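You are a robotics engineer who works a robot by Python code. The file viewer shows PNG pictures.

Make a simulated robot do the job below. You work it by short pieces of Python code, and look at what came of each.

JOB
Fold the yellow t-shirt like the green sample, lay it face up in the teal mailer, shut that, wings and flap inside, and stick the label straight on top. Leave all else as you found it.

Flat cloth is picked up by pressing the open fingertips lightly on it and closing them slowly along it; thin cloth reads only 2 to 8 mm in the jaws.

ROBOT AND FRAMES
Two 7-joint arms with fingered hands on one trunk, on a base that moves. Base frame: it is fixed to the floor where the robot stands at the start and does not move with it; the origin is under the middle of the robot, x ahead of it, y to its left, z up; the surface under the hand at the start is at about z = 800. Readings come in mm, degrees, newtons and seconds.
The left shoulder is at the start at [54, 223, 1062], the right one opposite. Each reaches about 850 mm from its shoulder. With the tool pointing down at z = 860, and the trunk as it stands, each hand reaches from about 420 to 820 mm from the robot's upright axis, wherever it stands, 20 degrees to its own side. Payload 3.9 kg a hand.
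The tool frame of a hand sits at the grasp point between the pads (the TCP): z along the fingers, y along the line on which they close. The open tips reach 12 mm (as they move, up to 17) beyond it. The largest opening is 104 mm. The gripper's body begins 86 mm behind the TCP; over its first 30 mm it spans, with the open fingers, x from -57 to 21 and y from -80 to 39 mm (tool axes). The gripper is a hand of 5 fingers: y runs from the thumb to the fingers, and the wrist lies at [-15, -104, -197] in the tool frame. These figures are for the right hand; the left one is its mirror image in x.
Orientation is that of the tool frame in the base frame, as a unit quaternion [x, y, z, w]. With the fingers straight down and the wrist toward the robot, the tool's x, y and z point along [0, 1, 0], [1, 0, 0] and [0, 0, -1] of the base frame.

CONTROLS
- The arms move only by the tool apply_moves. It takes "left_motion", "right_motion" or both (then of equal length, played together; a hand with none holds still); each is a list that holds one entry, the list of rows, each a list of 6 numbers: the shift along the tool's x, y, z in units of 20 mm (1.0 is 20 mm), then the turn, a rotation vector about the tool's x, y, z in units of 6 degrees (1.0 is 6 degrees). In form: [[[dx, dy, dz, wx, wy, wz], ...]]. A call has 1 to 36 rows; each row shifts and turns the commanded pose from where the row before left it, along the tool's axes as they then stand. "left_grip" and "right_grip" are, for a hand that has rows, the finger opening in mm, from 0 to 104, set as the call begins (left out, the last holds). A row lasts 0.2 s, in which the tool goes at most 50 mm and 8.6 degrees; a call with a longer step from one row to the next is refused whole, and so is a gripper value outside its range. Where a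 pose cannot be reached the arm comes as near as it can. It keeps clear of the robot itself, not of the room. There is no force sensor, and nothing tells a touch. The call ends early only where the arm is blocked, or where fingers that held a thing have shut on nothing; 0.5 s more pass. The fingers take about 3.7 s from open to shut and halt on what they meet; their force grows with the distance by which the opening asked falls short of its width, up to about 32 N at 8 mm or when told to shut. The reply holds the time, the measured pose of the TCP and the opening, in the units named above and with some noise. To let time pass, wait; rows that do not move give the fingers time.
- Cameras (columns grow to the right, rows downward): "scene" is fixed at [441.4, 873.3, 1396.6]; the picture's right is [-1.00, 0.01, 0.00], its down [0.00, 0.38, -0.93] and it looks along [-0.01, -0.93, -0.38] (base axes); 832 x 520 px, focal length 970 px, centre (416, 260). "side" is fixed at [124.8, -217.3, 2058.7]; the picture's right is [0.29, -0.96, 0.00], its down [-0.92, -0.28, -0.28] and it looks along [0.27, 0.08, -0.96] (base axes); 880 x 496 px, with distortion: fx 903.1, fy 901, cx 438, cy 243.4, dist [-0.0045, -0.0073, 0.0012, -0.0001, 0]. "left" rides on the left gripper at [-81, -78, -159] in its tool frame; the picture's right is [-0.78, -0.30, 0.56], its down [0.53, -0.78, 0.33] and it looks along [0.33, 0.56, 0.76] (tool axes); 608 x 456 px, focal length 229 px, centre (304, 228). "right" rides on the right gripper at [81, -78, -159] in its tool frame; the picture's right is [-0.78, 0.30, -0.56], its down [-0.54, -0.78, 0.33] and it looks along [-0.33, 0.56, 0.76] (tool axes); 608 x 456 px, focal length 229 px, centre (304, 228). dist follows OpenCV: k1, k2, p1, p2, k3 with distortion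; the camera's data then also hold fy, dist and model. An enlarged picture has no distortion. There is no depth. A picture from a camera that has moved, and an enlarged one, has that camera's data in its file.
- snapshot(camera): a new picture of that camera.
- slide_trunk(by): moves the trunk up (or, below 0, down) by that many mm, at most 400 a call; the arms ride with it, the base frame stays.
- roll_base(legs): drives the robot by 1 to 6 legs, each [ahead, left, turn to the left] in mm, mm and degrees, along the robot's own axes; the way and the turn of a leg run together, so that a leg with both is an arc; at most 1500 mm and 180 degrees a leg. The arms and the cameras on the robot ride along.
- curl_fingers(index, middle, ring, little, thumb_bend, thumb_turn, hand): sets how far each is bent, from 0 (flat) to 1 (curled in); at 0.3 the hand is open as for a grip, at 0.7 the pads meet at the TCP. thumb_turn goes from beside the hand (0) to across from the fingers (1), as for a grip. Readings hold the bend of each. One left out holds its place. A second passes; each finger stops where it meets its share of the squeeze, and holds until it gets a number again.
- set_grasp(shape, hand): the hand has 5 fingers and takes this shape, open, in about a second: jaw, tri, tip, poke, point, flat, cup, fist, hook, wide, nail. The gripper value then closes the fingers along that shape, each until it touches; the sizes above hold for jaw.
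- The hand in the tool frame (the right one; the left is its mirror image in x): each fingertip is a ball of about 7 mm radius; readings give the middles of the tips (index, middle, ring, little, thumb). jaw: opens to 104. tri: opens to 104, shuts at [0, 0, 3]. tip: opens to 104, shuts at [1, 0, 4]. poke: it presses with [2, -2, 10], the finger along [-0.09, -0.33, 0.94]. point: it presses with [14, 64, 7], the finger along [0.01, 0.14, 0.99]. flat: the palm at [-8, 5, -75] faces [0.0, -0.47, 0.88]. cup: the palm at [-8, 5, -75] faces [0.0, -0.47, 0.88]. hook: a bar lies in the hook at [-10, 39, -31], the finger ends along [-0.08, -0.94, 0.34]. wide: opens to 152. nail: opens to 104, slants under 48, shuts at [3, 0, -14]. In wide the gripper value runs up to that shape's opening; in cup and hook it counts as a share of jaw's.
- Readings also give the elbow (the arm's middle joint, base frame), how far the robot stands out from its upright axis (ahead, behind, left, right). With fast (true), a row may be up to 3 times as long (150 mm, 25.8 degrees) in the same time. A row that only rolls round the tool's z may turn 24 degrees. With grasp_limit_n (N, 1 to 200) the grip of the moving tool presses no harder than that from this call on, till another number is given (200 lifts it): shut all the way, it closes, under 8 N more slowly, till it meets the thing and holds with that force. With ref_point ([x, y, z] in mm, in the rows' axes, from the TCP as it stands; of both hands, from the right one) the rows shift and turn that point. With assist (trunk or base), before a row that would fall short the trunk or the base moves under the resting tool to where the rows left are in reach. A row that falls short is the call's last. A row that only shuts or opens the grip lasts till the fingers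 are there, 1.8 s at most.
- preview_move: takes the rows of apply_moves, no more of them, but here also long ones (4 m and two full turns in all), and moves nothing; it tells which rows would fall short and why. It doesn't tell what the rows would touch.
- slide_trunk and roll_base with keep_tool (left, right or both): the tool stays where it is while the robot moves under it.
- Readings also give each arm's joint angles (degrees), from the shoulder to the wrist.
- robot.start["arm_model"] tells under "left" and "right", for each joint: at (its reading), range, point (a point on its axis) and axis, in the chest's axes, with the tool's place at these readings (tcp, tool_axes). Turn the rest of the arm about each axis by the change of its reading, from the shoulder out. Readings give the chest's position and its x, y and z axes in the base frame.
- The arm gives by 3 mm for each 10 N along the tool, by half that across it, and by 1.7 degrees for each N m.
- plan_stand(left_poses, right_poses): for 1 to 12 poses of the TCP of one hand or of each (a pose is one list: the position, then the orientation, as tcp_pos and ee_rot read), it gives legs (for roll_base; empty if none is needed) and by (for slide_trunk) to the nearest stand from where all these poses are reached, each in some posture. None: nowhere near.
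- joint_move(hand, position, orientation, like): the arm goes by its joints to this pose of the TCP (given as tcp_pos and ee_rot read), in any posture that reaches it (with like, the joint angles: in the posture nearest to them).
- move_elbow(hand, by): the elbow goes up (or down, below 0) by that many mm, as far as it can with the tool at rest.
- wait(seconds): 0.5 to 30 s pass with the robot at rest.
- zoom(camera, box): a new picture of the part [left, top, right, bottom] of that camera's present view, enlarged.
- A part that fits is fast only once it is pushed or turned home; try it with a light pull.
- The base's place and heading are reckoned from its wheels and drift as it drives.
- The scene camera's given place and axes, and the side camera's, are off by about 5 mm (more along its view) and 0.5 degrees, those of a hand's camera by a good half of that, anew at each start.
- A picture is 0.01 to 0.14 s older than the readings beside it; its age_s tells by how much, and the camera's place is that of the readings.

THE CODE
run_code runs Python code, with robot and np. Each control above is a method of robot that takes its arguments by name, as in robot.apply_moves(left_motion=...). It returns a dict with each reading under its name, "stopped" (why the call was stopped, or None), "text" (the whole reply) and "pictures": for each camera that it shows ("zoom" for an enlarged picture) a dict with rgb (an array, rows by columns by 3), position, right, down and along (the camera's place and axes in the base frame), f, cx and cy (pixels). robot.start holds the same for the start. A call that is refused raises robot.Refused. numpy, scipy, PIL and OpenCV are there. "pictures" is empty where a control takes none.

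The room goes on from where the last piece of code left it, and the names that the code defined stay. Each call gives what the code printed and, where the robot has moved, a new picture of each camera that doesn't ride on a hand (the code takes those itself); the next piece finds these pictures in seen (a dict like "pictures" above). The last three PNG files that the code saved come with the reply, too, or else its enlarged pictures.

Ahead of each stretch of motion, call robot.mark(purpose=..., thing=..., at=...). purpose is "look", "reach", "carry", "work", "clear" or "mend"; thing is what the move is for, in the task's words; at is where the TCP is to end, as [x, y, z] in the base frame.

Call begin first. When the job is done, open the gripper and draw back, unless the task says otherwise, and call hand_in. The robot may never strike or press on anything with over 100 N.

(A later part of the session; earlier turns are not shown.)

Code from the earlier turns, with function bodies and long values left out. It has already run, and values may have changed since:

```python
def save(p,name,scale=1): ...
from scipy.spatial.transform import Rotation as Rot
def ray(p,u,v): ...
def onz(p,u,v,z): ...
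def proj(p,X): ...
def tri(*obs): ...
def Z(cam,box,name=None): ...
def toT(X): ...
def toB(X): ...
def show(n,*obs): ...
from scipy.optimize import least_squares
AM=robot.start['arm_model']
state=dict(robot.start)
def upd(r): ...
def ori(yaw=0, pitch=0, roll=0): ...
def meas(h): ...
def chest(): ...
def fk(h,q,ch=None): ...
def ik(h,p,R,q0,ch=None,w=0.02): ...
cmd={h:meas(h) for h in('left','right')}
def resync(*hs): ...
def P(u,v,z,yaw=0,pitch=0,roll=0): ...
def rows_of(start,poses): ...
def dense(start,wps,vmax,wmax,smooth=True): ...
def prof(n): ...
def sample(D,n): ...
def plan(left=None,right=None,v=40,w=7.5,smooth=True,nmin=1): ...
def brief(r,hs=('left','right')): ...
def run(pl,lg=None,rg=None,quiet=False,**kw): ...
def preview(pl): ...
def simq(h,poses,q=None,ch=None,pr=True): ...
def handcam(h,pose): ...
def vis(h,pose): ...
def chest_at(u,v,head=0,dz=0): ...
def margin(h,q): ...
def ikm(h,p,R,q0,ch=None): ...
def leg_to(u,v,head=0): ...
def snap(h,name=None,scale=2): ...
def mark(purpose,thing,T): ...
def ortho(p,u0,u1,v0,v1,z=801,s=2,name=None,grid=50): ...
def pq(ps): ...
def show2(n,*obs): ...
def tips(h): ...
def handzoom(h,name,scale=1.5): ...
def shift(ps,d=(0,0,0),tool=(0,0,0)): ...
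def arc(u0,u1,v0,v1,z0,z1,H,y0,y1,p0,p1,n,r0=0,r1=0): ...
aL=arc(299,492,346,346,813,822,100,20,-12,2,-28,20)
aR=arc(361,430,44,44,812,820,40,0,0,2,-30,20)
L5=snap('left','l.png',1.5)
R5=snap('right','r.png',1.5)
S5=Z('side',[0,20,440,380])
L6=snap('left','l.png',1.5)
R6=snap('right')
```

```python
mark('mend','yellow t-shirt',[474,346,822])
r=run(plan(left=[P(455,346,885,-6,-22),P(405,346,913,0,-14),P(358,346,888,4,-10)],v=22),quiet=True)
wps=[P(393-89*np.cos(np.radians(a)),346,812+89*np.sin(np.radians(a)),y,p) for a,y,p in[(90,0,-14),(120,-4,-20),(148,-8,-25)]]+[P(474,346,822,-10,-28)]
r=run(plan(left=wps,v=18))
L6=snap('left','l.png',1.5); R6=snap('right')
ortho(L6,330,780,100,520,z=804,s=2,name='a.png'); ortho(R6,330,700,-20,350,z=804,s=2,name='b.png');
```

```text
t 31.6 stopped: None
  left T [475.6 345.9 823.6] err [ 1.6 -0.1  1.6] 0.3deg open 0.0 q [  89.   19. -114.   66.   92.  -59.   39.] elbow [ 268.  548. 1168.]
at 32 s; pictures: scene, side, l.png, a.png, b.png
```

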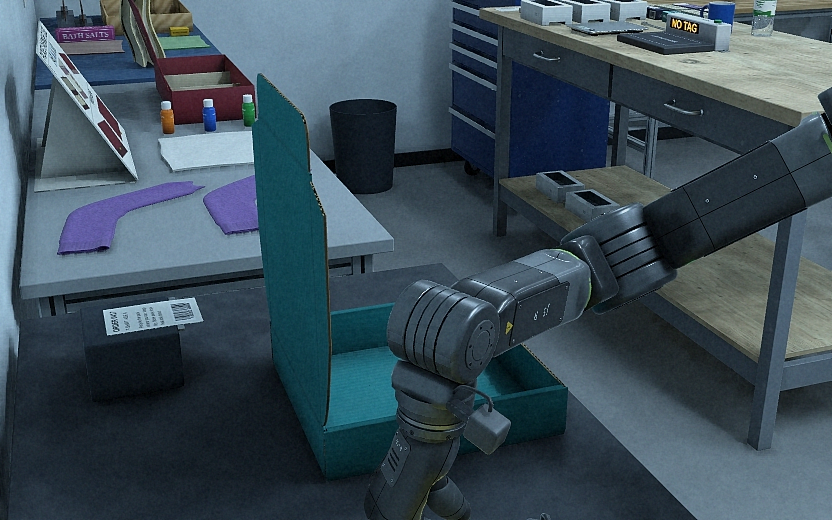

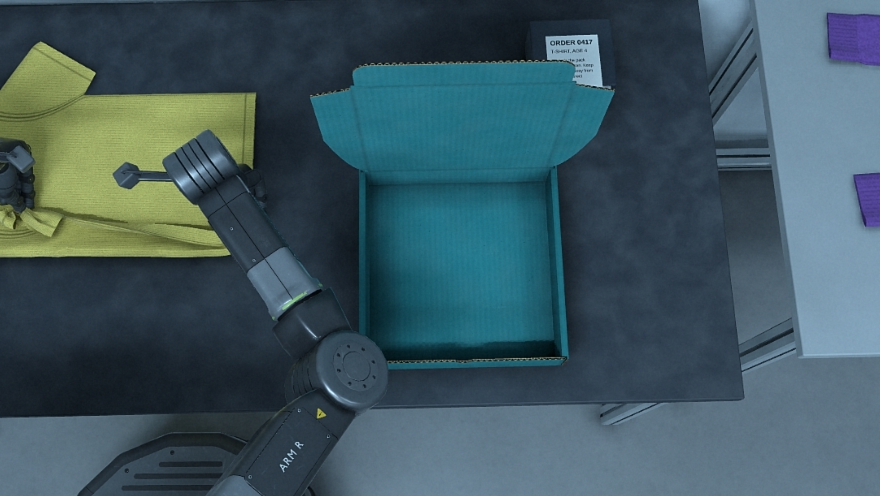

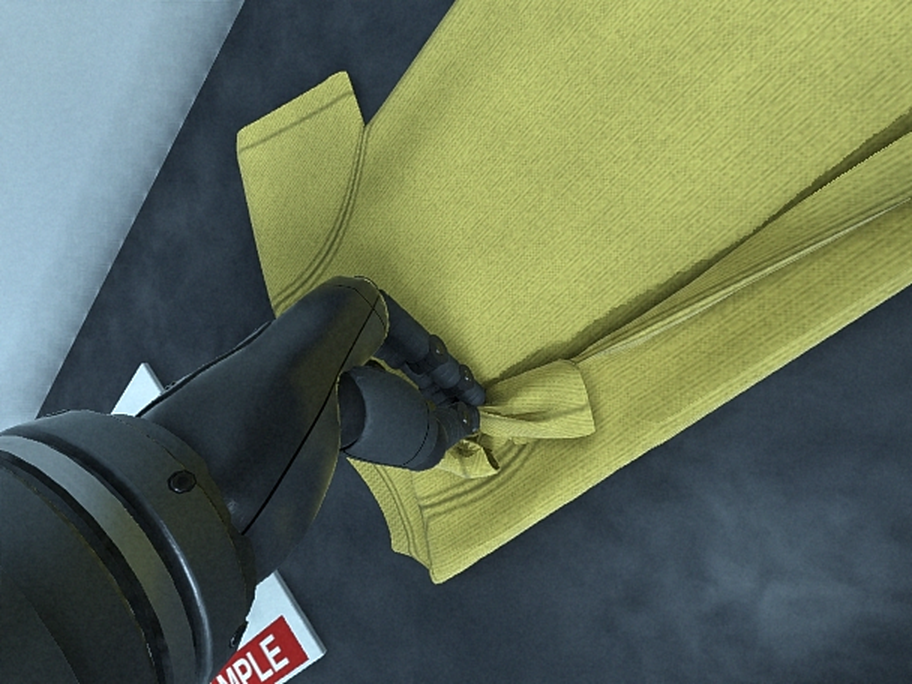

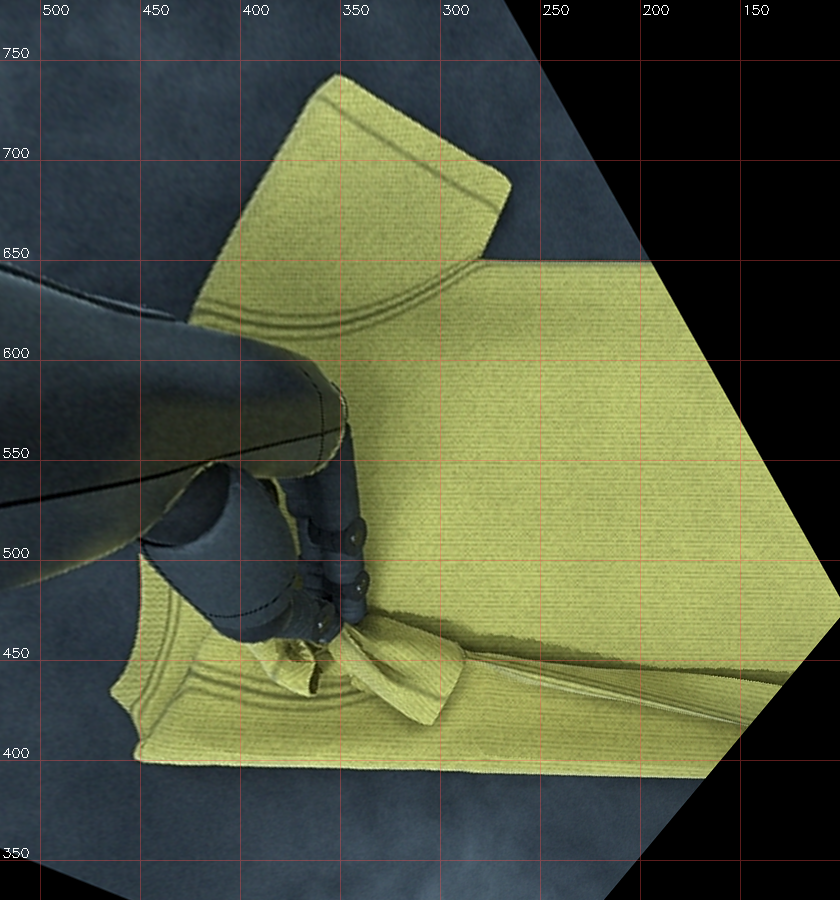

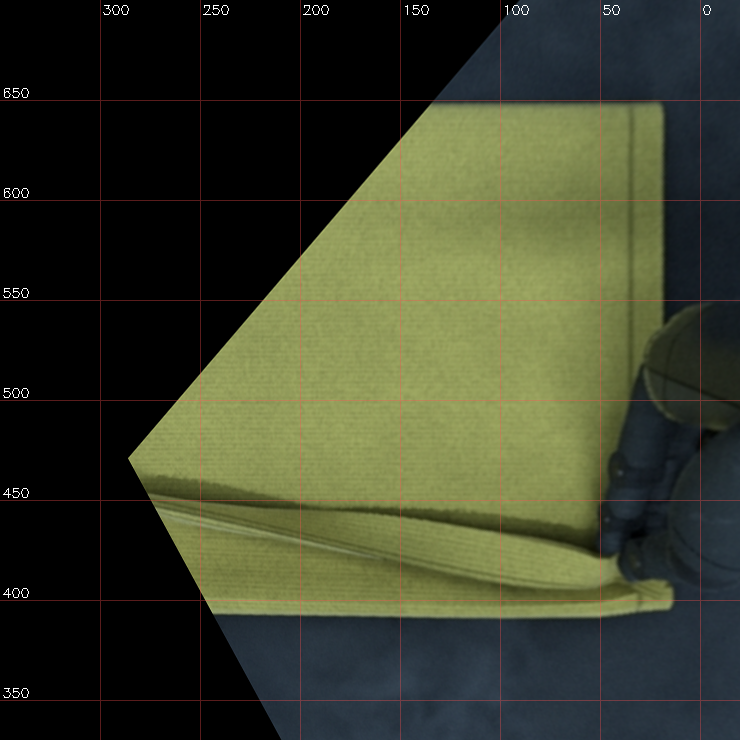

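```python
mark('clear','yellow t-shirt',[478,346,832])
r=run(plan(left=[P(478,346,832,-10,-14)],right=[P(432,44,829,0,-16)],nmin=7),lg=36,rg=30)
L7=snap('left','l.png',1.5); R7=snap('right','r.png',1.5)
S5=Z('side',[0,20,440,380]); ortho(S5,320,780,-20,400,z=803,s=2,name='a.png');
```

```text
t 33.6 stopped: None
  left T [479.6 346.5 833.2] err [1.6 0.5 1.2] 0.3deg open 38.0 q [  94.   26. -119.   82.   74.  -48.   58.] elbow [ 258.  582. 1190.]
  right T [430.9  45.1 830.7] err [-1.1  1.1  1.7] 0.2deg open 29.9 q [  48.   34.  -51.   94. -139.   85. -138.] elbow [ 152. -159. 1004.]
at 34 s; pictures: scene, side, l.png, r.png, a.png
```

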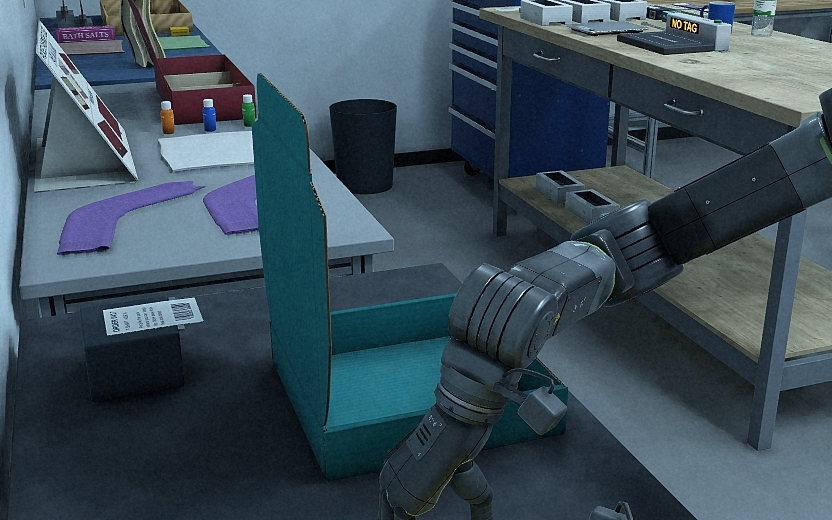

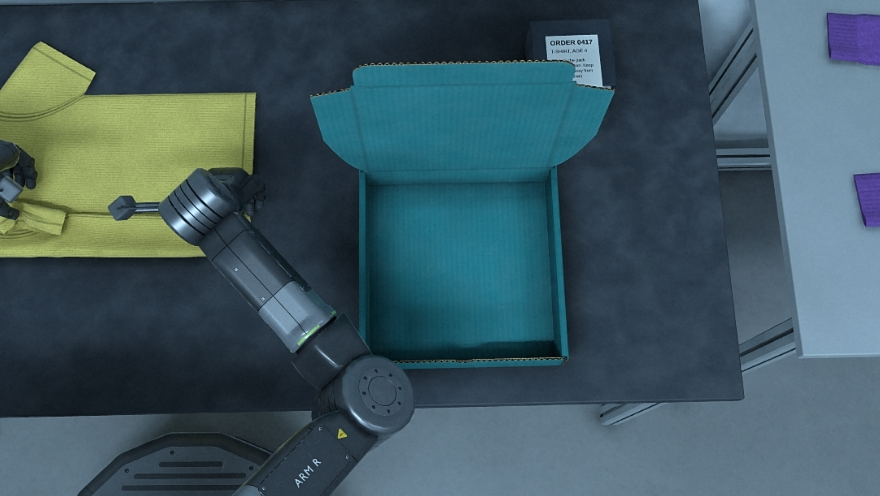

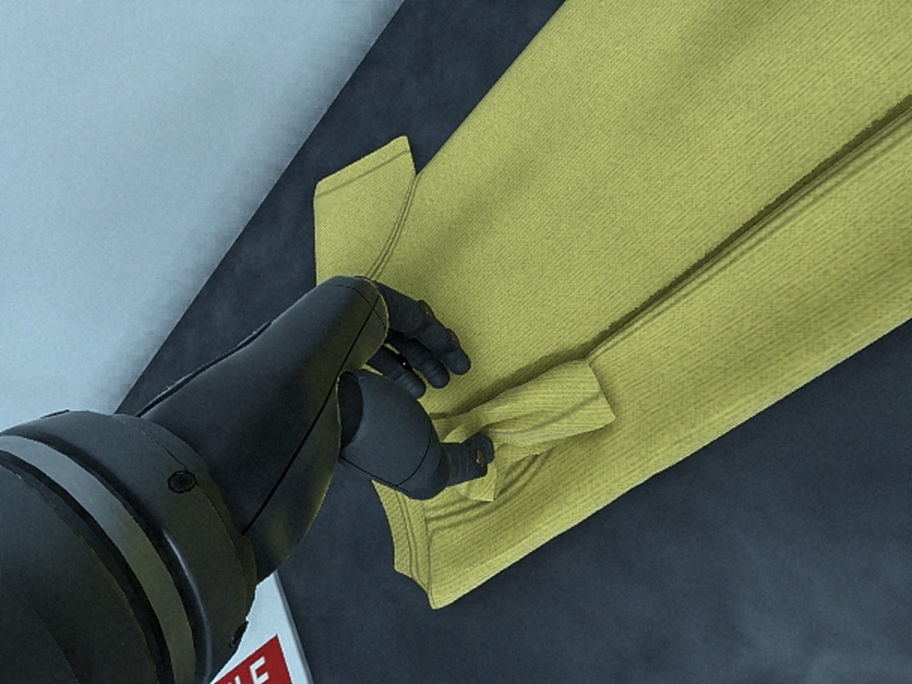

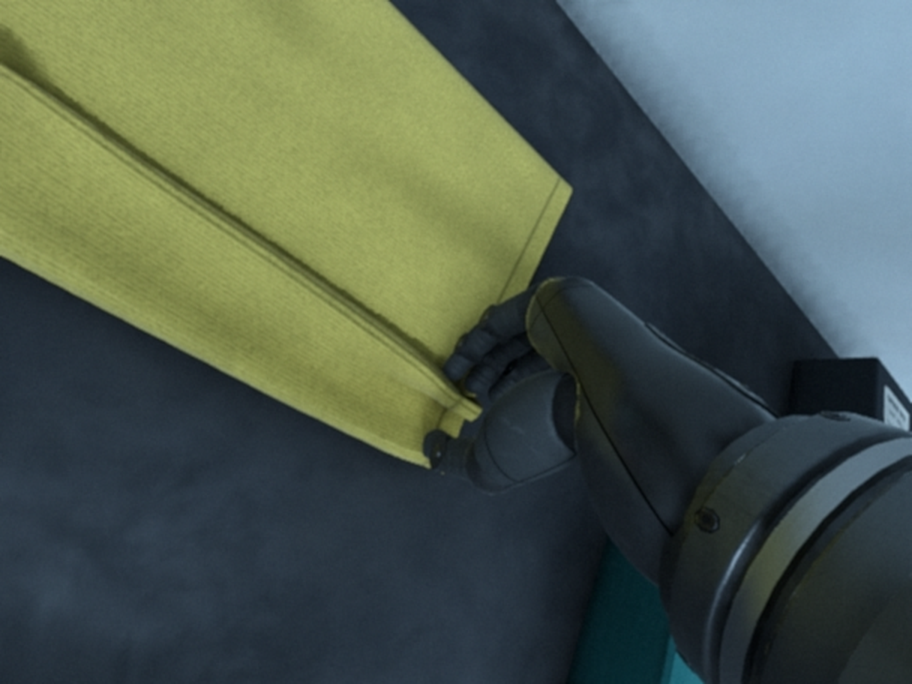

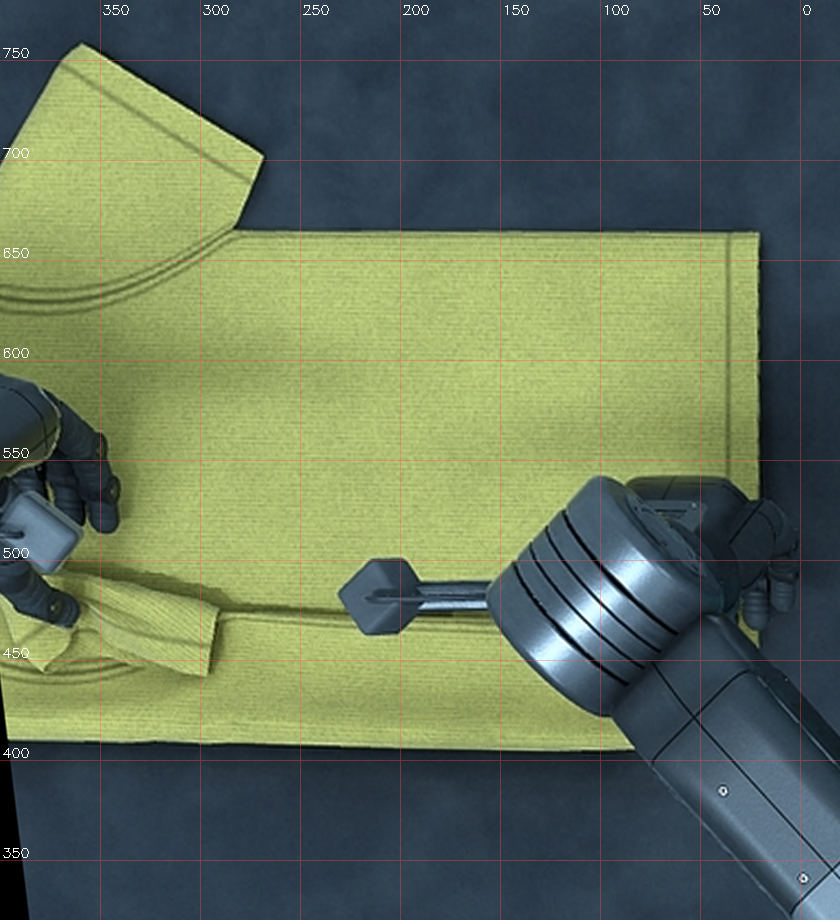

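```python
ZL=Z('left',[250,190,440,370]); save(ZL,'a.png',2)
ZS=Z('side',[0,160,120,270]); save(ZS,'b.png')
ortho(ZL,380,560,250,470,z=812,s=4,name='c.png',grid=20);
print(toT(tips('left')))
```

```text
[[501.4 337.  823. ]
 [504.7 353.  822.5]
 [509.  369.2 826.5]
 [516.8 382.3 838.3]
 [454.1 351.3 836.7]]
at 34 s; pictures: a.png, b.png, c.png
```

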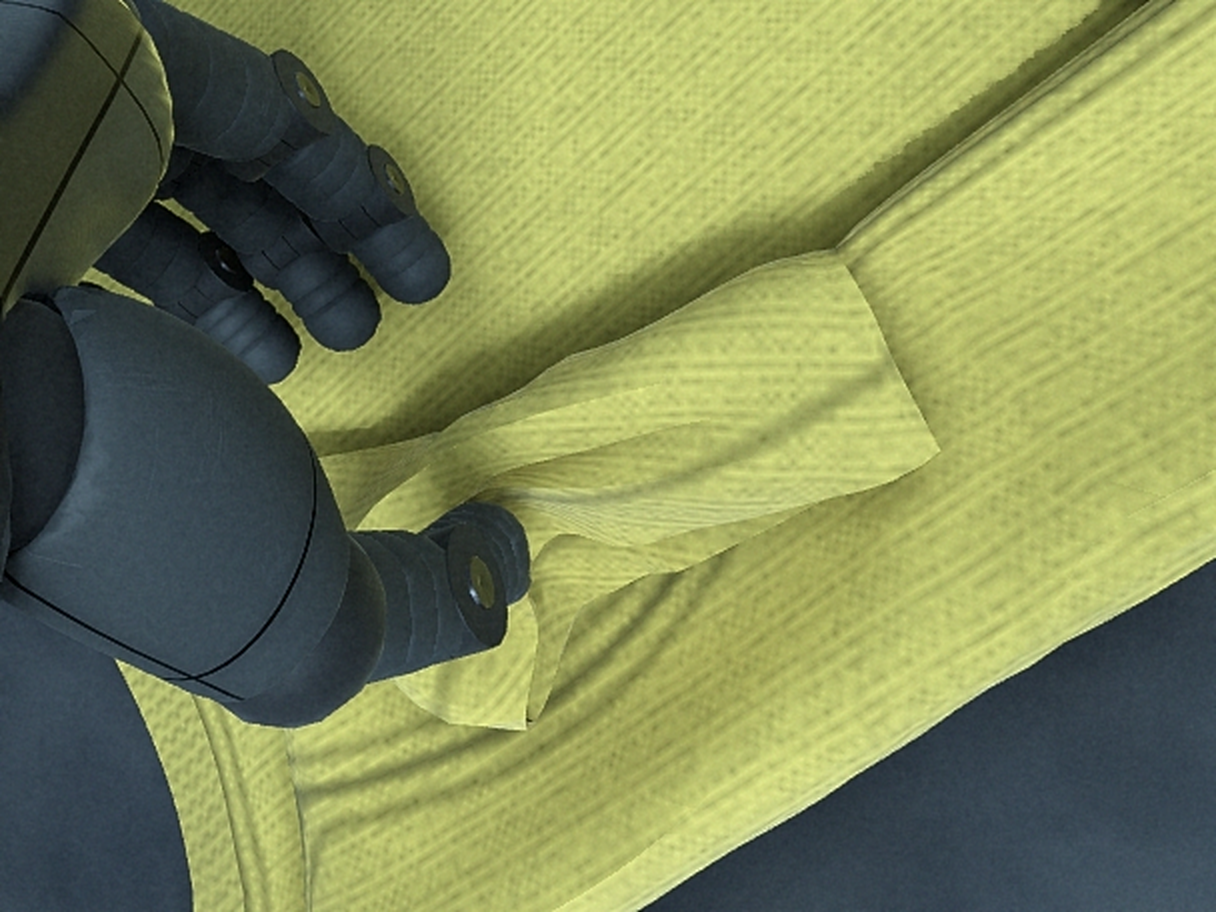

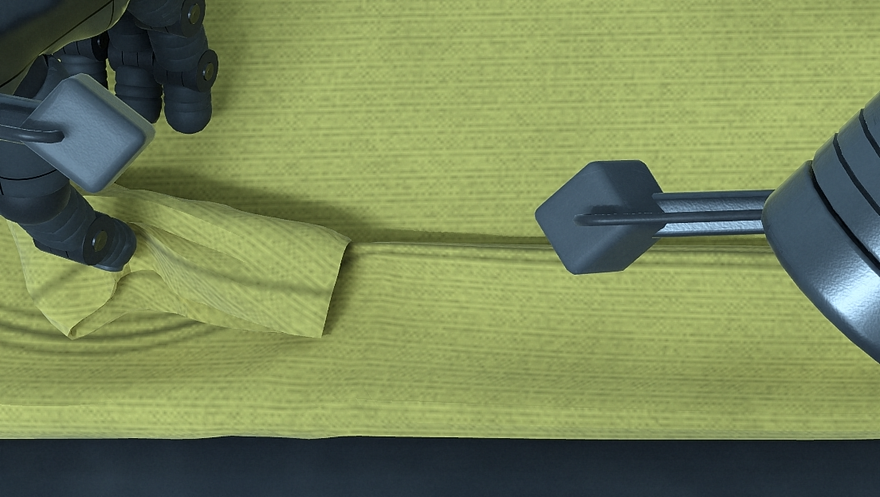

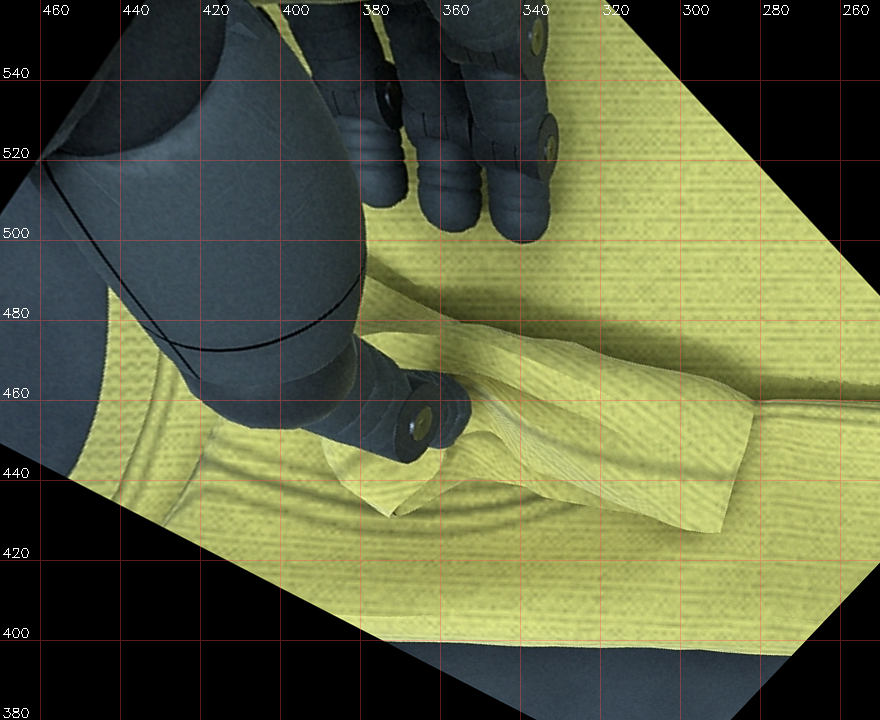

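```python
x,y,hd=state['robot x, y, heading']; cp1,cR1=chest()
Rh=Rot.from_euler('z',hd,degrees=True).as_matrix(); cp0=Rh.T@(cp1-[x,y,0]); cR0=Rh.T@cR1; print(cp0)
qLn=np.array([86,24,-110,110,50,-80,90.]); qRf=np.array([80,45,-100,110,-130,70,-100.]); qRn=np.array([80,45,-100,110,50,-70,80.])
def test(bu,bv,lst,head=0,dz=0):
    ch=chest_at(bu,bv,head,dz); print('base',bu,bv,head,dz)
    for h,a in lst:
        for q0 in([qLn] if h=='L' else[qRf,qRn]):
            hh='left' if h=='L' else 'right'; ps=P(*a) if len(a)>2 else a
            q,e=ikm(hh,*ps,q0,ch); print('  ',h,a if len(a)>2 else toT(a[0]),q.round(),'err %.0f margin %.0f'%(e,margin(hh,q)),toT(fk(hh,q,ch)[2][3]).round())
test(30,236,[('L',(705,335,812,-20)),('L',(490,335,822,10,28)),('R',(628,44,812)),('R',(540,44,820,0,28)),('R',(540,44,820,0,12)),
 ('L',(558,45,812,-75)),('R',(412,45,812,75)),('L',(558,240,1000,-85)),('R',(412,240,1000,85)),('L',(558,430,815,-90)),('R',(412,430,815,90)),('L',(558,430,1090,-90)),('R',(412,430,1090,90))])
test(-130,-250,[('L',(420,-165,1090,-90)),('R',(272,-165,1090,90)),('L',(420,-365,825,-90,-20)),('R',(272,-365,825,90)),('R',(272,-365,825,70))])
```

```text
[ -21.1    2.  1190.3]
base 30 236 0 0
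   L (705, 335, 812, -20) [ 68.  13. -73.  45.  57. -45.  14.] err 0 margin 36 [ 345.  519. 1063.]
   L (490, 335, 822, 10, 28) [ 28.  27. -66. 113. -29. -84.  79.] err 0 margin 31 [188. 596. 924.]
   R (628, 44, 812) [  80.   36. -104.   80. -133.   46. -112.] err 0 margin 31 [ 318. -159. 1127.]
   R (628, 44, 812) [ 59.  35. -71.  80.  37. -59.  51.] err 0 margin 56 [ 286. -156. 1046.]
   R (540, 44, 820, 0, 28) [ 102.   22. -146.  109. -163.   68.  -46.] err 69 margin 1 [ 354.  -94. 1228.]
   R (540, 44, 820, 0, 28) [ 38.  49. -71. 110. -16. -58.  86.] err 0 margin 34 [ 190. -217. 1009.]
   R (540, 44, 820, 0, 12) [  83.   46. -116.  108. -163.   56.  -82.] err 8 margin 1 [ 285. -206. 1146.]
   R (540, 44, 820, 0, 12) [ 48.  48. -71. 108.  12. -62.  72.] err 0 margin 36 [ 220. -214. 1032.]
   L (558, 45, 812, -75) [ 71. -14. -86.  34.  92. -46. -36.] err 0 margin 9 [ 339.  361. 1078.]
   R (412, 45, 812, 75) [ 104.   48. -146.  115. -119.    8. -171.] err 38 margin 1 [ 271. -221. 1222.]
   R (412, 45, 812, 75) [ 42.  59. -62. 108.  86. -52. -40.] err 0 margin 36 [ 174. -256. 1058.]
   L (558, 240, 1000, -85) [ 83.  21. -74.  73. 100. -69. -37.] err 0 margin 44 [ 358.  562. 1150.]
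   R (412, 240, 1000, 85) [ 137.   11. -146.  112. -163.  -17.  -86.] err 12 margin 1 [ 287.  -38. 1407.]
   R (412, 240, 1000, 85) [ 82.  34. -76. 111.  91. -64. -10.] err 0 margin 33 [ 327. -150. 1145.]
   L (558, 430, 815, -90) [ 74.  37. -92.  63. -59.  60. 101.] err 0 margin 55 [ 307.  646. 1105.]
   R (412, 430, 815, 90) [  96.  -10. -130.   83.  -90.   13. -171.] err 25 margin 1 [ 368.   85. 1200.]
   R (412, 430, 815, 90) [ 63.  -0. -85.  76.  72. -52. -18.] err 0 margin 23 [ 335.   37. 1034.]
   L (558, 430, 1090, -90) [ 95.  41. -77.  70. 119. -85. -58.] err 0 margin 30 [ 309.  661. 1210.]
   R (412, 430, 1090, 90) [  99.    2.  -81.   93.  -90.   61. -171.] err 44 margin 1 [ 372.   22. 1235.]
   R (412, 430, 1090, 90) [ 99.   1. -81.  83. 101. -63.  -8.] err 0 margin 24 [ 372.   32. 1235.]
base -130 -250 0 0
   L (420, -165, 1090, -90) [ 94.  26. -75.  63. 113. -82. -51.] err 0 margin 33 [ 191.  101. 1208.]
   R (272, -165, 1090, 90) [  97.   19.  -78.  107.  -90.   65. -171.] err 63 margin 1 [ 202. -556. 1223.]
   R (272, -165, 1090, 90) [ 94.  17. -75.  94. 101. -69. -13.] err 0 margin 40 [ 205. -550. 1207.]
   L (420, -365, 825, -90, -20) [ 77. -22. -90.  14.  95. -67. -58.] err 12 margin 1 [ 174. -165. 1114.]
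   R (272, -365, 825, 90) [ 103.   33. -146.  104. -163.  -10. -127.] err 53 margin 1 [ 167. -638. 1228.]
   R (272, -365, 825, 90) [ 53.  46. -69. 101.  89. -60. -47.] err 0 margin 43 [  82. -691. 1045.]
   R (272, -365, 825, 70) [ 107.   35. -146.  110. -102.    5. -171.] err 5 margin 1 [ 157. -647. 1248.]
   R (272, -365, 825, 70) [ 54.  50. -74. 109.  74. -49. -18.] err 0 margin 35 [  69. -709. 1057.]
at 34 s; pictures: none, as the robot has not moved
```

```python
mark('work','yellow t-shirt',[600,335,870])
pl=plan(left=[P(464,342,830,-10,4),P(476,342,825,-10,10),P(520,342,825,-10,10),P(565,340,828,-12,8),P(600,335,870,-20,2)],right=[P(445,44,860,0,-8),P(480,50,930,0,0)],v=14,w=6)
r=run(pl,rg=30)
L7=snap('left','l.png',1.5); R7=snap('right','r.png',1.5)
S5=Z('side',[0,20,440,380]); ortho(S5,320,780,-20,400,z=803,s=2,name='a.png');
```

```text
t 37.6 stopped: None
  left T [601.5 335.7 870.7] err [1.5 0.7 0.7] 0.3deg open 38.0 q [  93.   19. -119.   60.   83.  -30.   35.] elbow [ 270.  545. 1186.]
  right T [479.4  51.3 931. ] err [-0.6  1.3  1. ] 0.4deg open 29.9 q [  54.   35.  -48.  101. -145.   85. -136.] elbow [ 170. -164. 1032.]
at 38 s; pictures: scene, side, l.png, r.png, a.png
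```

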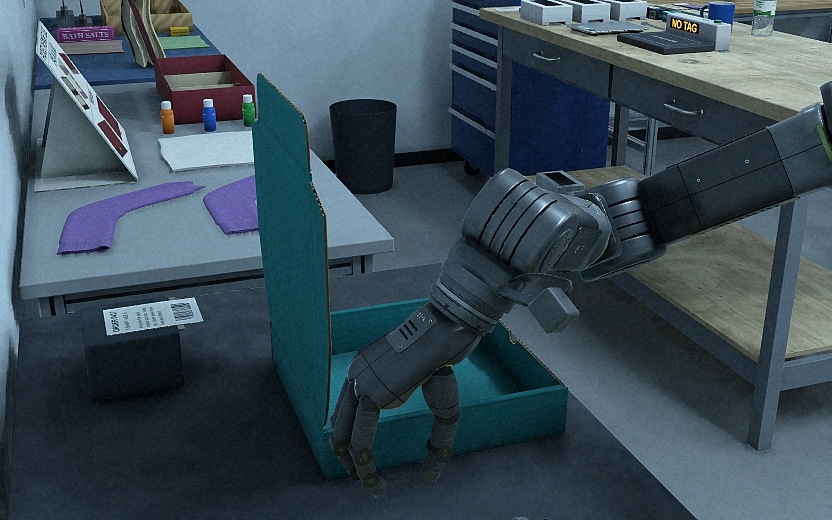

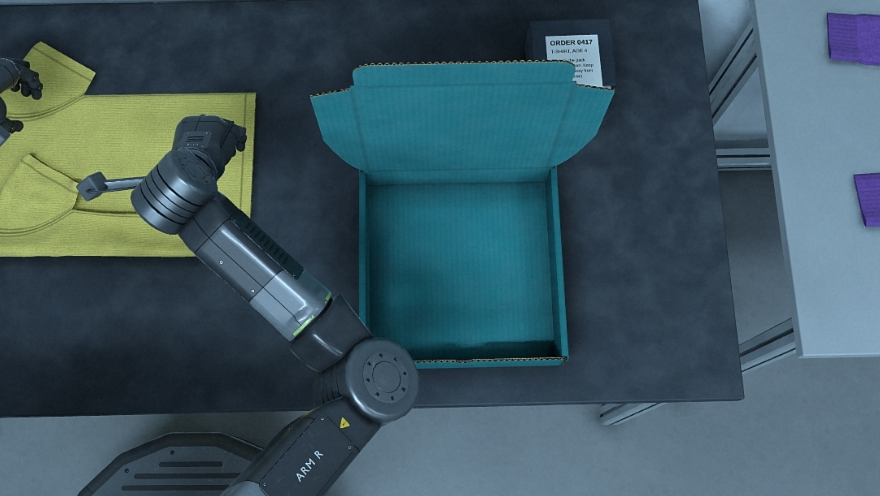

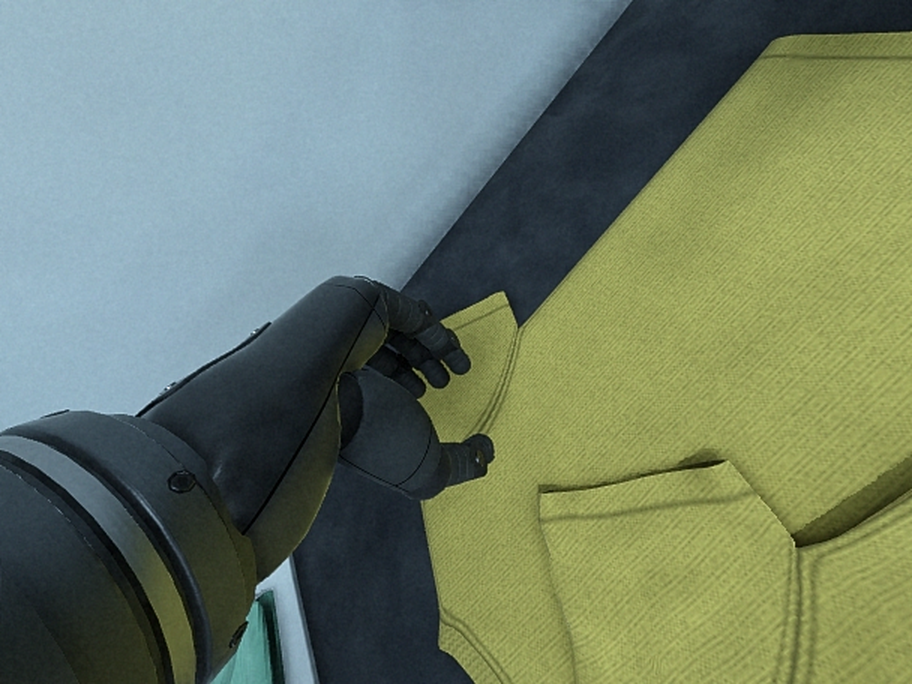

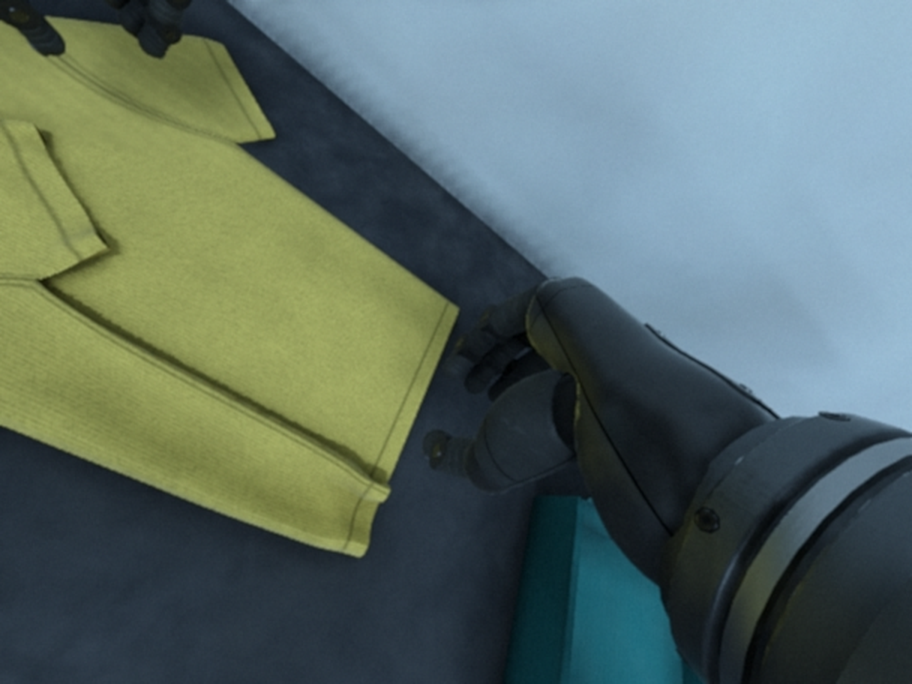

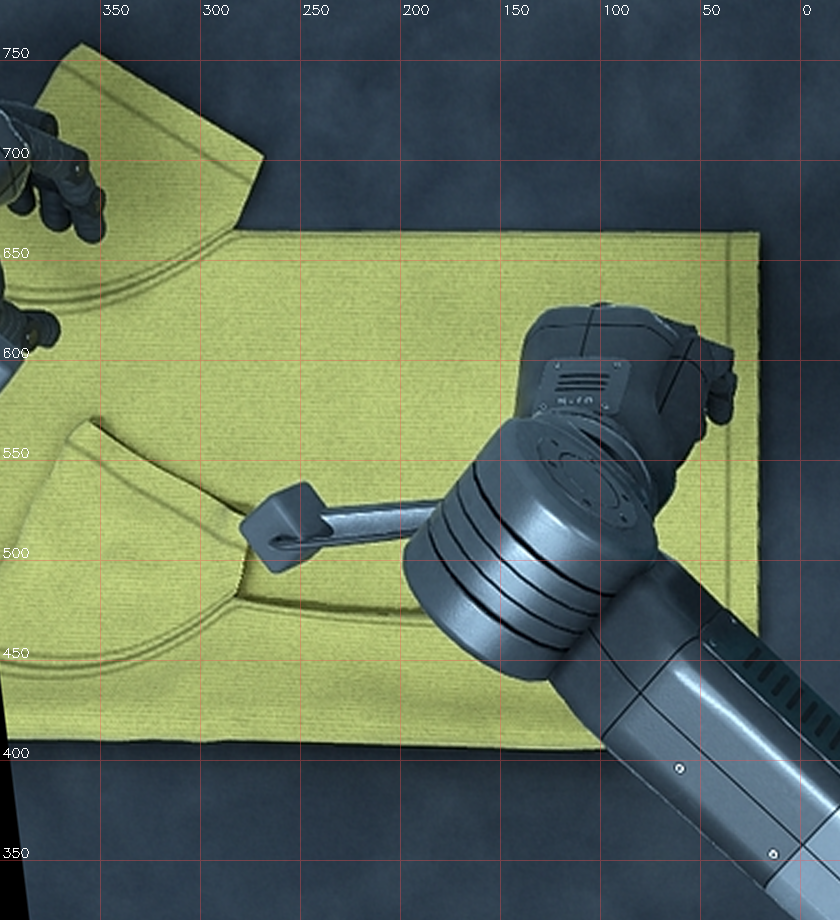

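```python
q0=np.array(state['right_joint angles']); tgt=P(530,44,890,0,2)
q1,e=ik('right',*tgt,np.array([60,38,-65,95,40,-70,50.])); print(q1,e)
for t in np.linspace(0,1,9):
    p,R,J=fk('right',q0+(q1-q0)*t); print(toT(p).round(),'cam',toT(p+R@[81,-78,-159]).round(),'wrist',toT(J[5]).round(),'elbow',toT(J[3]).round())
p,R=meas('left'); print(toT(p),toT(p+R@[-81,-78,-159]),toT(p+R@[15,-104,-197]))
```

```text
[ 62.5  36.1 -64.7  87.1  38.4 -67.7  48.1] 0.0013238732038730332
[478.  53. 932.] cam [ 400.  134. 1091.] wrist [ 374.   38. 1130.] elbow [ 171. -164. 1032.]
[464. 167. 961.] cam [ 417.  136. 1147.] wrist [ 380.   39. 1124.] elbow [ 173. -164. 1036.]
[ 458.  236. 1040.] cam [ 452.   98. 1177.] wrist [ 386.   39. 1118.] elbow [ 175. -164. 1040.]
[ 485.  242. 1126.] cam [ 490.   49. 1153.] wrist [ 392.   38. 1112.] elbow [ 178. -165. 1043.]
[ 543.  196. 1170.] cam [ 502.   24. 1087.] wrist [ 398.   38. 1106.] elbow [ 180. -165. 1047.]
[ 602.  129. 1145.] cam [ 478.   40. 1024.] wrist [ 403.   36. 1101.] elbow [ 182. -165. 1051.]
[ 627.   73. 1065.] cam [ 442.   80. 1005.] wrist [ 409.   34. 1095.] elbow [ 184. -166. 1055.]
[601.  45. 967.] cam [ 428.  115. 1024.] wrist [ 414.   32. 1089.] elbow [ 186. -166. 1059.]
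[530.  44. 890.] cam [ 447.  125. 1046.] wrist [ 419.   29. 1084.] elbow [ 188. -166. 1063.]
[601.5 335.7 870.7] [ 495.7  287.4 1026.9] [ 502.3  387.  1064.1]
at 38 s; pictures: none, as the robot has not moved
```

```python
def ik_el(h,p,R,q0,ez,ch=None):
    rg=np.array(AM[h]['range']); lo=rg[:,0]+1; hi=rg[:,1]-1; q0=np.clip(q0,lo+.1,hi-.1)
    def f(q):
        a,b,J=fk(h,q,ch); return np.r_[a-p,Rot.from_matrix(b@R.T).as_rotvec()*300,0.1*(J[3][2]-ez)]
    s=least_squares(f,q0,bounds=(lo,hi),max_nfev=80); return s.x,np.linalg.norm(s.fun[:6])
def swing(h,qa,qb,ch=None):
    a=fk(h,qa,ch)[0]; b=fk(h,qb,ch)[0]; worst=0; s=1 if h=='right' else -1
    print(qa.round(),qb.round())
    for t in np.linspace(0,1,9):
        p,R,J=fk(h,qa+(qb-qa)*t,ch); k=np.clip((p-a)@(b-a)/max((b-a)@(b-a),1e-6),0,1); d=np.linalg.norm(p-a-k*(b-a))
        print('  ',toT(p).round(),'dev %.0f'%d,'cam',toT(p+R@[81*s,-78,-159]).round(),'elbow',toT(J[3]).round())
for ez,tg in[(1032,P(530,44,890,0,2)),(1250,P(530,44,890,0,2)),(1330,P(530,44,890,0,2))]:
    qa,e=ik_el('right',*meas('right'),q0,ez)
    for ez2 in (1250,1300):
        qb,e2=ik_el('right',*tg,np.array([90,36,-105,87,70,-45,48.]),ez2); print(ez,ez2,e,e2); swing('right',qa,qb)
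```

```text
1032 1250 1.8408186374839058e-12 5.439983624479128e-13
[  54.   35.  -48.  100. -145.   85. -136.] [ 106.   30. -134.   87.   58.  -37.   81.]
   [479.  51. 931.] dev 0 cam [ 402.  133. 1090.] elbow [ 171. -164. 1032.]
   [443. 181. 942.] dev 136 cam [ 415.  166. 1134.] elbow [ 188. -159. 1055.]
   [407. 268. 985.] dev 234 cam [ 451.  164. 1144.] elbow [ 203. -155. 1079.]
   [ 409.  310. 1029.] dev 285 cam [ 482.  144. 1100.] elbow [ 216. -151. 1105.]
   [ 450.  314. 1043.] dev 287 cam [ 471.  121. 1030.] elbow [ 225. -148. 1132.]
   [ 503.  283. 1017.] dev 248 cam [418. 111. 982.] elbow [ 231. -145. 1161.]
   [540. 220. 968.] dev 183 cam [371. 124. 985.] elbow [ 234. -142. 1190.]
   [548. 136. 920.] dev 98 cam [ 380.  144. 1018.] elbow [ 233. -140. 1220.]
   [530.  44. 890.] dev 0 cam [ 447.  125. 1046.] elbow [ 229. -139. 1250.]
1032 1300 1.8408186374839058e-12 0.13360614118022804
[  54.   35.  -48.  100. -145.   85. -136.] [ 112.   23. -146.   87.   60.  -29.   90.]
   [479.  51. 931.] dev 0 cam [ 402.  133. 1090.] elbow [ 171. -164. 1032.]
   [436. 188. 938.] dev 144 cam [ 413.  175. 1131.] elbow [ 192. -155. 1056.]
   [391. 278. 971.] dev 247 cam [ 446.  184. 1133.] elbow [ 211. -147. 1083.]
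   [ 383.  325. 1004.] dev 299 cam [ 472.  170. 1082.] elbow [ 225. -139. 1113.]
   [ 415.  335. 1008.] dev 301 cam [ 454.  145. 1010.] elbow [ 236. -131. 1144.]
   [462. 308. 977.] dev 262 cam [396. 125. 968.] elbow [ 242. -125. 1177.]
   [502. 244. 933.] dev 194 cam [349. 132. 977.] elbow [ 245. -119. 1212.]
   [525. 153. 899.] dev 107 cam [ 366.  150. 1012.] elbow [ 243. -113. 1247.]
   [530.  44. 890.] dev 0 cam [ 446.  125. 1046.] elbow [ 236. -108. 1282.]
1250 1250 2.992010975003169e-13 5.439983624479128e-13
[ 107.   39. -122.  100. -121.   50. -103.] [ 106.   30. -134.   87.   58.  -37.   81.]
   [479.  51. 931.] dev 0 cam [ 402.  133. 1090.] elbow [ 202. -180. 1250.]
   [452. 121. 928.] dev 75 cam [ 445.  122. 1123.] elbow [ 206. -175. 1250.]
   [457. 173. 954.] dev 126 cam [ 486.   77. 1121.] elbow [ 210. -170. 1250.]
   [490. 192. 983.] dev 150 cam [ 495.   24. 1082.] elbow [ 213. -165. 1250.]
   [532. 177. 996.] dev 150 cam [ 465.   -3. 1030.] elbow [ 217. -160. 1250.]
   [563. 141. 985.] dev 132 cam [416.  14. 995.] elbow [ 220. -155. 1250.]
   [572. 100. 956.] dev 95 cam [384.  62. 994.] elbow [ 223. -150. 1250.]
   [559.  66. 922.] dev 48 cam [ 397.  111. 1020.] elbow [ 226. -144. 1250.]
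   [530.  44. 890.] dev 0 cam [ 447.  125. 1046.] elbow [ 229. -139. 1250.]
1250 1300 2.992010975003169e-13 0.13360614118022804
[ 107.   39. -122.  100. -121.   50. -103.] [ 112.   23. -146.   87.   60.  -29.   90.]
   [479.  51. 931.] dev 0 cam [ 402.  133. 1090.] elbow [ 202. -180. 1250.]
   [450. 116. 922.] dev 72 cam [ 445.  123. 1117.] elbow [ 208. -172. 1254.]
   [450. 164. 939.] dev 117 cam [ 486.   78. 1110.] elbow [ 213. -163. 1258.]
   [478. 183. 958.] dev 135 cam [ 492.   24. 1070.] elbow [ 217. -154. 1262.]
   [514. 172. 964.] dev 130 cam [ 455.   -5. 1021.] elbow [ 222. -145. 1266.]
   [541. 142. 953.] dev 109 cam [402.  10. 990.] elbow [ 226. -136. 1270.]
   [550. 105. 932.] dev 75 cam [371.  60. 993.] elbow [ 229. -127. 1274.]
   [545.  72. 910.] dev 37 cam [ 388.  111. 1019.] elbow [ 233. -118. 1278.]
   [530.  44. 890.] dev 0 cam [ 446.  125. 1046.] elbow [ 236. -108. 1282.]
1330 1250 0.0495733025904744 5.439983624479128e-13
[ 121.   27. -146.  100. -117.   34.  -90.] [ 106.   30. -134.   87.   58.  -37.   81.]
   [479.  51. 931.] dev 0 cam [ 402.  133. 1090.] elbow [ 210. -126. 1323.]
   [464. 113. 930.] dev 64 cam [ 451.  119. 1124.] elbow [ 214. -128. 1314.]
   [478. 158. 954.] dev 109 cam [ 490.   67. 1126.] elbow [ 217. -130. 1305.]
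   [513. 171. 980.] dev 134 cam [ 494.   11. 1090.] elbow [ 220. -131. 1296.]
   [551. 153. 992.] dev 138 cam [ 462.  -14. 1038.] elbow [ 222. -133. 1287.]
   [575. 117. 983.] dev 122 cam [ 415.    6. 1000.] elbow [ 224. -134. 1278.]
   [577.  80. 956.] dev 88 cam [388.  59. 995.] elbow [ 226. -136. 1269.]
   [560.  55. 922.] dev 45 cam [ 400.  109. 1018.] elbow [ 228. -137. 1259.]
   [530.  44. 890.] dev 0 cam [ 447.  125. 1046.] elbow [ 229. -139. 1250.]
1330 1300 0.0495733025904744 0.13360614118022804
[ 121.   27. -146.  100. -117.   34.  -90.] [ 112.   23. -146.   87.   60.  -29.   90.]
   [479.  51. 931.] dev 0 cam [ 402.  133. 1090.] elbow [ 210. -126. 1323.]
   [464. 104. 927.] dev 55 cam [ 453.  115. 1121.] elbow [ 214. -124. 1318.]
   [476. 142. 943.] dev 91 cam [ 491.   61. 1119.] elbow [ 217. -122. 1314.]
   [507. 152. 960.] dev 109 cam [ 492.    3. 1085.] elbow [ 221. -120. 1309.]
   [539. 136. 967.] dev 109 cam [ 454.  -25. 1036.] elbow [ 224. -117. 1304.]
   [559. 106. 957.] dev 92 cam [ 404.   -3. 1001.] elbow [ 227. -115. 1298.]
   [560.  77. 937.] dev 64 cam [376.  52. 996.] elbow [ 230. -113. 1293.]
   [549.  56. 913.] dev 32 cam [ 393.  107. 1018.] elbow [ 233. -111. 1288.]
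   [530.  44. 890.] dev 0 cam [ 446.  125. 1046.] elbow [ 236. -108. 1282.]
at 38 s; pictures: none, as the robot has not moved
```

```python
mark('reach','yellow t-shirt',[628,44,890])
r=upd(robot.move_elbow(hand='right',by=220)); brief(r,['right'])
tg=P(530,44,890,0,2); x=pq(tg)
try:
    r=upd(robot.joint_move(hand='right',position=x[:3],orientation=x[3:],like=[106,30,-134,87,58,-37,81])); cmd['right']=tg; brief(r)
    ok=r['stopped'] is None
except robot.Refused as e:
    print('refused',e); ok=False
if ok:
    r=upd(robot.roll_base(legs=[leg_to(32,236)])); resync(); brief(r); print(state['robot x, y, heading'])
    L8=snap('left','l.png',1.5); R8=snap('right','r.png',1.5)
```

```text
t 39.9 stopped: None
  right T [479.4  51.4 931.1] err [-0.6  1.4  1.1] 0.3deg open 29.9 q [ 107.   39. -123.  101. -121.   51. -102.] elbow [ 201. -181. 1252.]
t 44.5 stopped: None
  left T [601.6 336.1 871. ] err [1.6 1.1 1. ] 0.3deg open 38.0 q [  93.   19. -120.   60.   83.  -30.   35.] elbow [ 270.  545. 1187.]
  right T [530.5  43.4 889.7] err [ 0.5 -0.6 -0.3] 0.1deg open 29.9 q [ 104.   32. -128.   87.   57.  -40.   78.] elbow [ 225. -150. 1237.]
t 46.5 stopped: None
  left T [700.5 345.1 871.1] err [0. 0. 0.] 0.0deg open 38.0 q [  93.   19. -120.   60.   82.  -30.   36.] elbow [ 366.  550. 1187.]
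  right T [633.3  52.1 890.3] err [0. 0. 0.] 0.0deg open 29.9 q [ 104.   32. -128.   88.   57.  -40.   78.] elbow [ 332. -147. 1237.]
[-42.1, 241.6, 18.3]
at 46 s; pictures: scene, side, l.png, r.png
```

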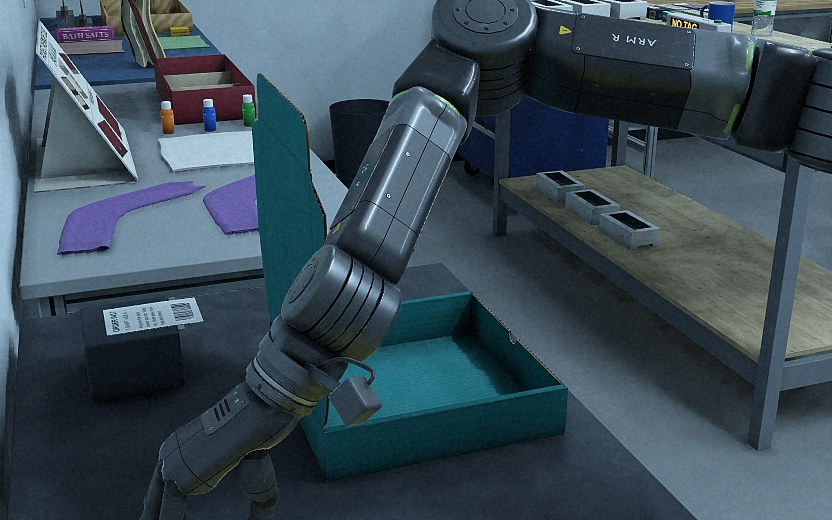

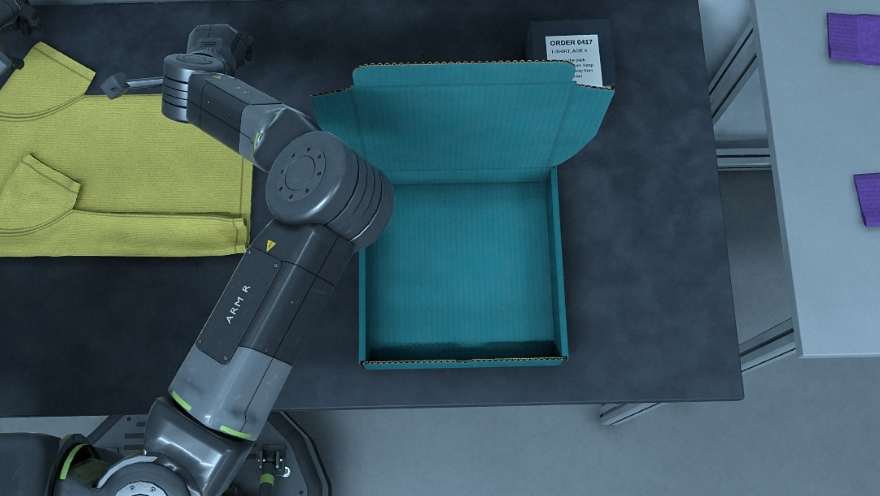

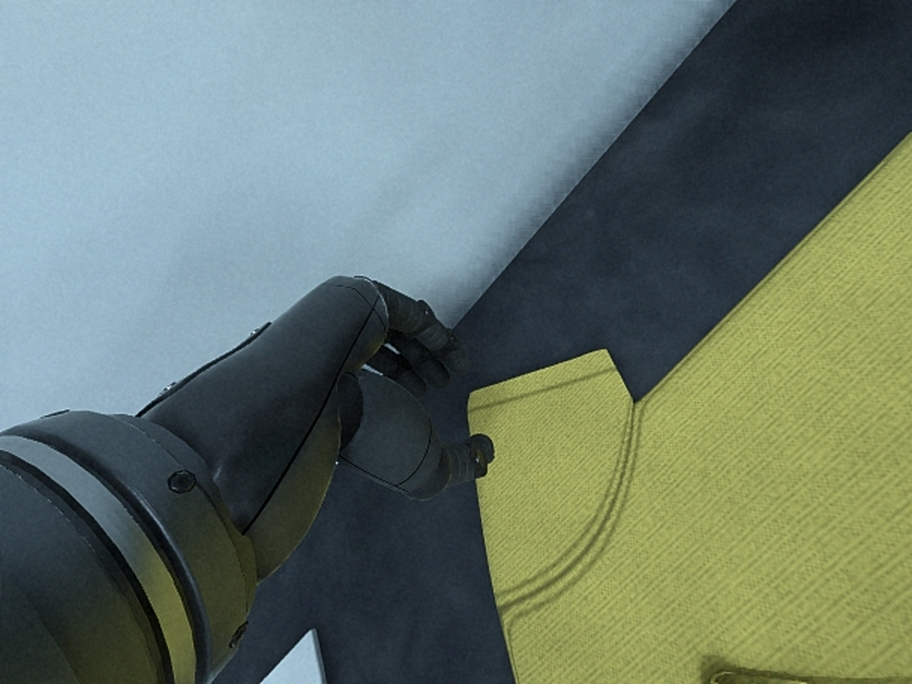

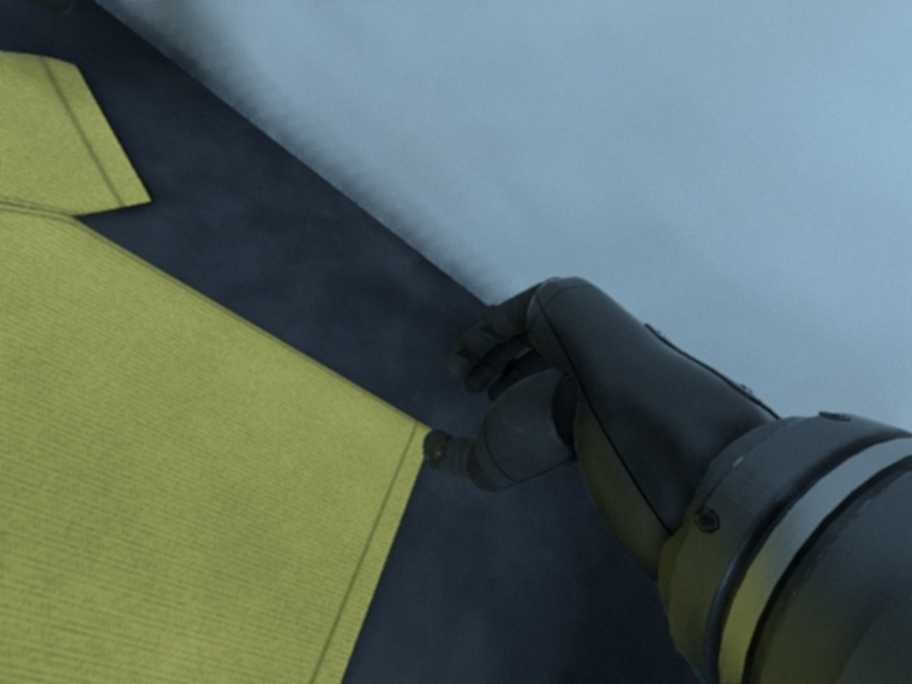

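```python
def T15(p,x,y,z=802.5): return toT(onz(p,x/1.5,y/1.5,z))
for n,xy in dict(tip=(469,394),low=(607,349),pit=(634,403),edge=(912,131),seam=(498,608)).items(): print('L',n,T15(L8,*xy))
for n,xy in dict(corner=(431,428),low=(151,203),pit=(76,216),tip=(76,65),hem=(346,684)).items(): print('R',n,T15(R8,*xy))
S5=Z('side',[0,20,440,380]); ortho(S5,320,780,-20,400,z=803,s=2,name='a.png');
```

```text
L tip [748.5 355.8 802.5]
L low [690.7 264.  802.5]
L pit [655.8 280.8 802.5]
L edge [651.5  84.2 802.5]
L seam [630.2 426.4 802.5]
R corner [653.8  17.8 802.5]
R low [689.6 260.5 802.5]
R pit [655.8 275.3 802.5]
R tip [746.6 350.7 802.5]
R hem [499.   12.4 802.5]
at 46 s; pictures: a.png
```

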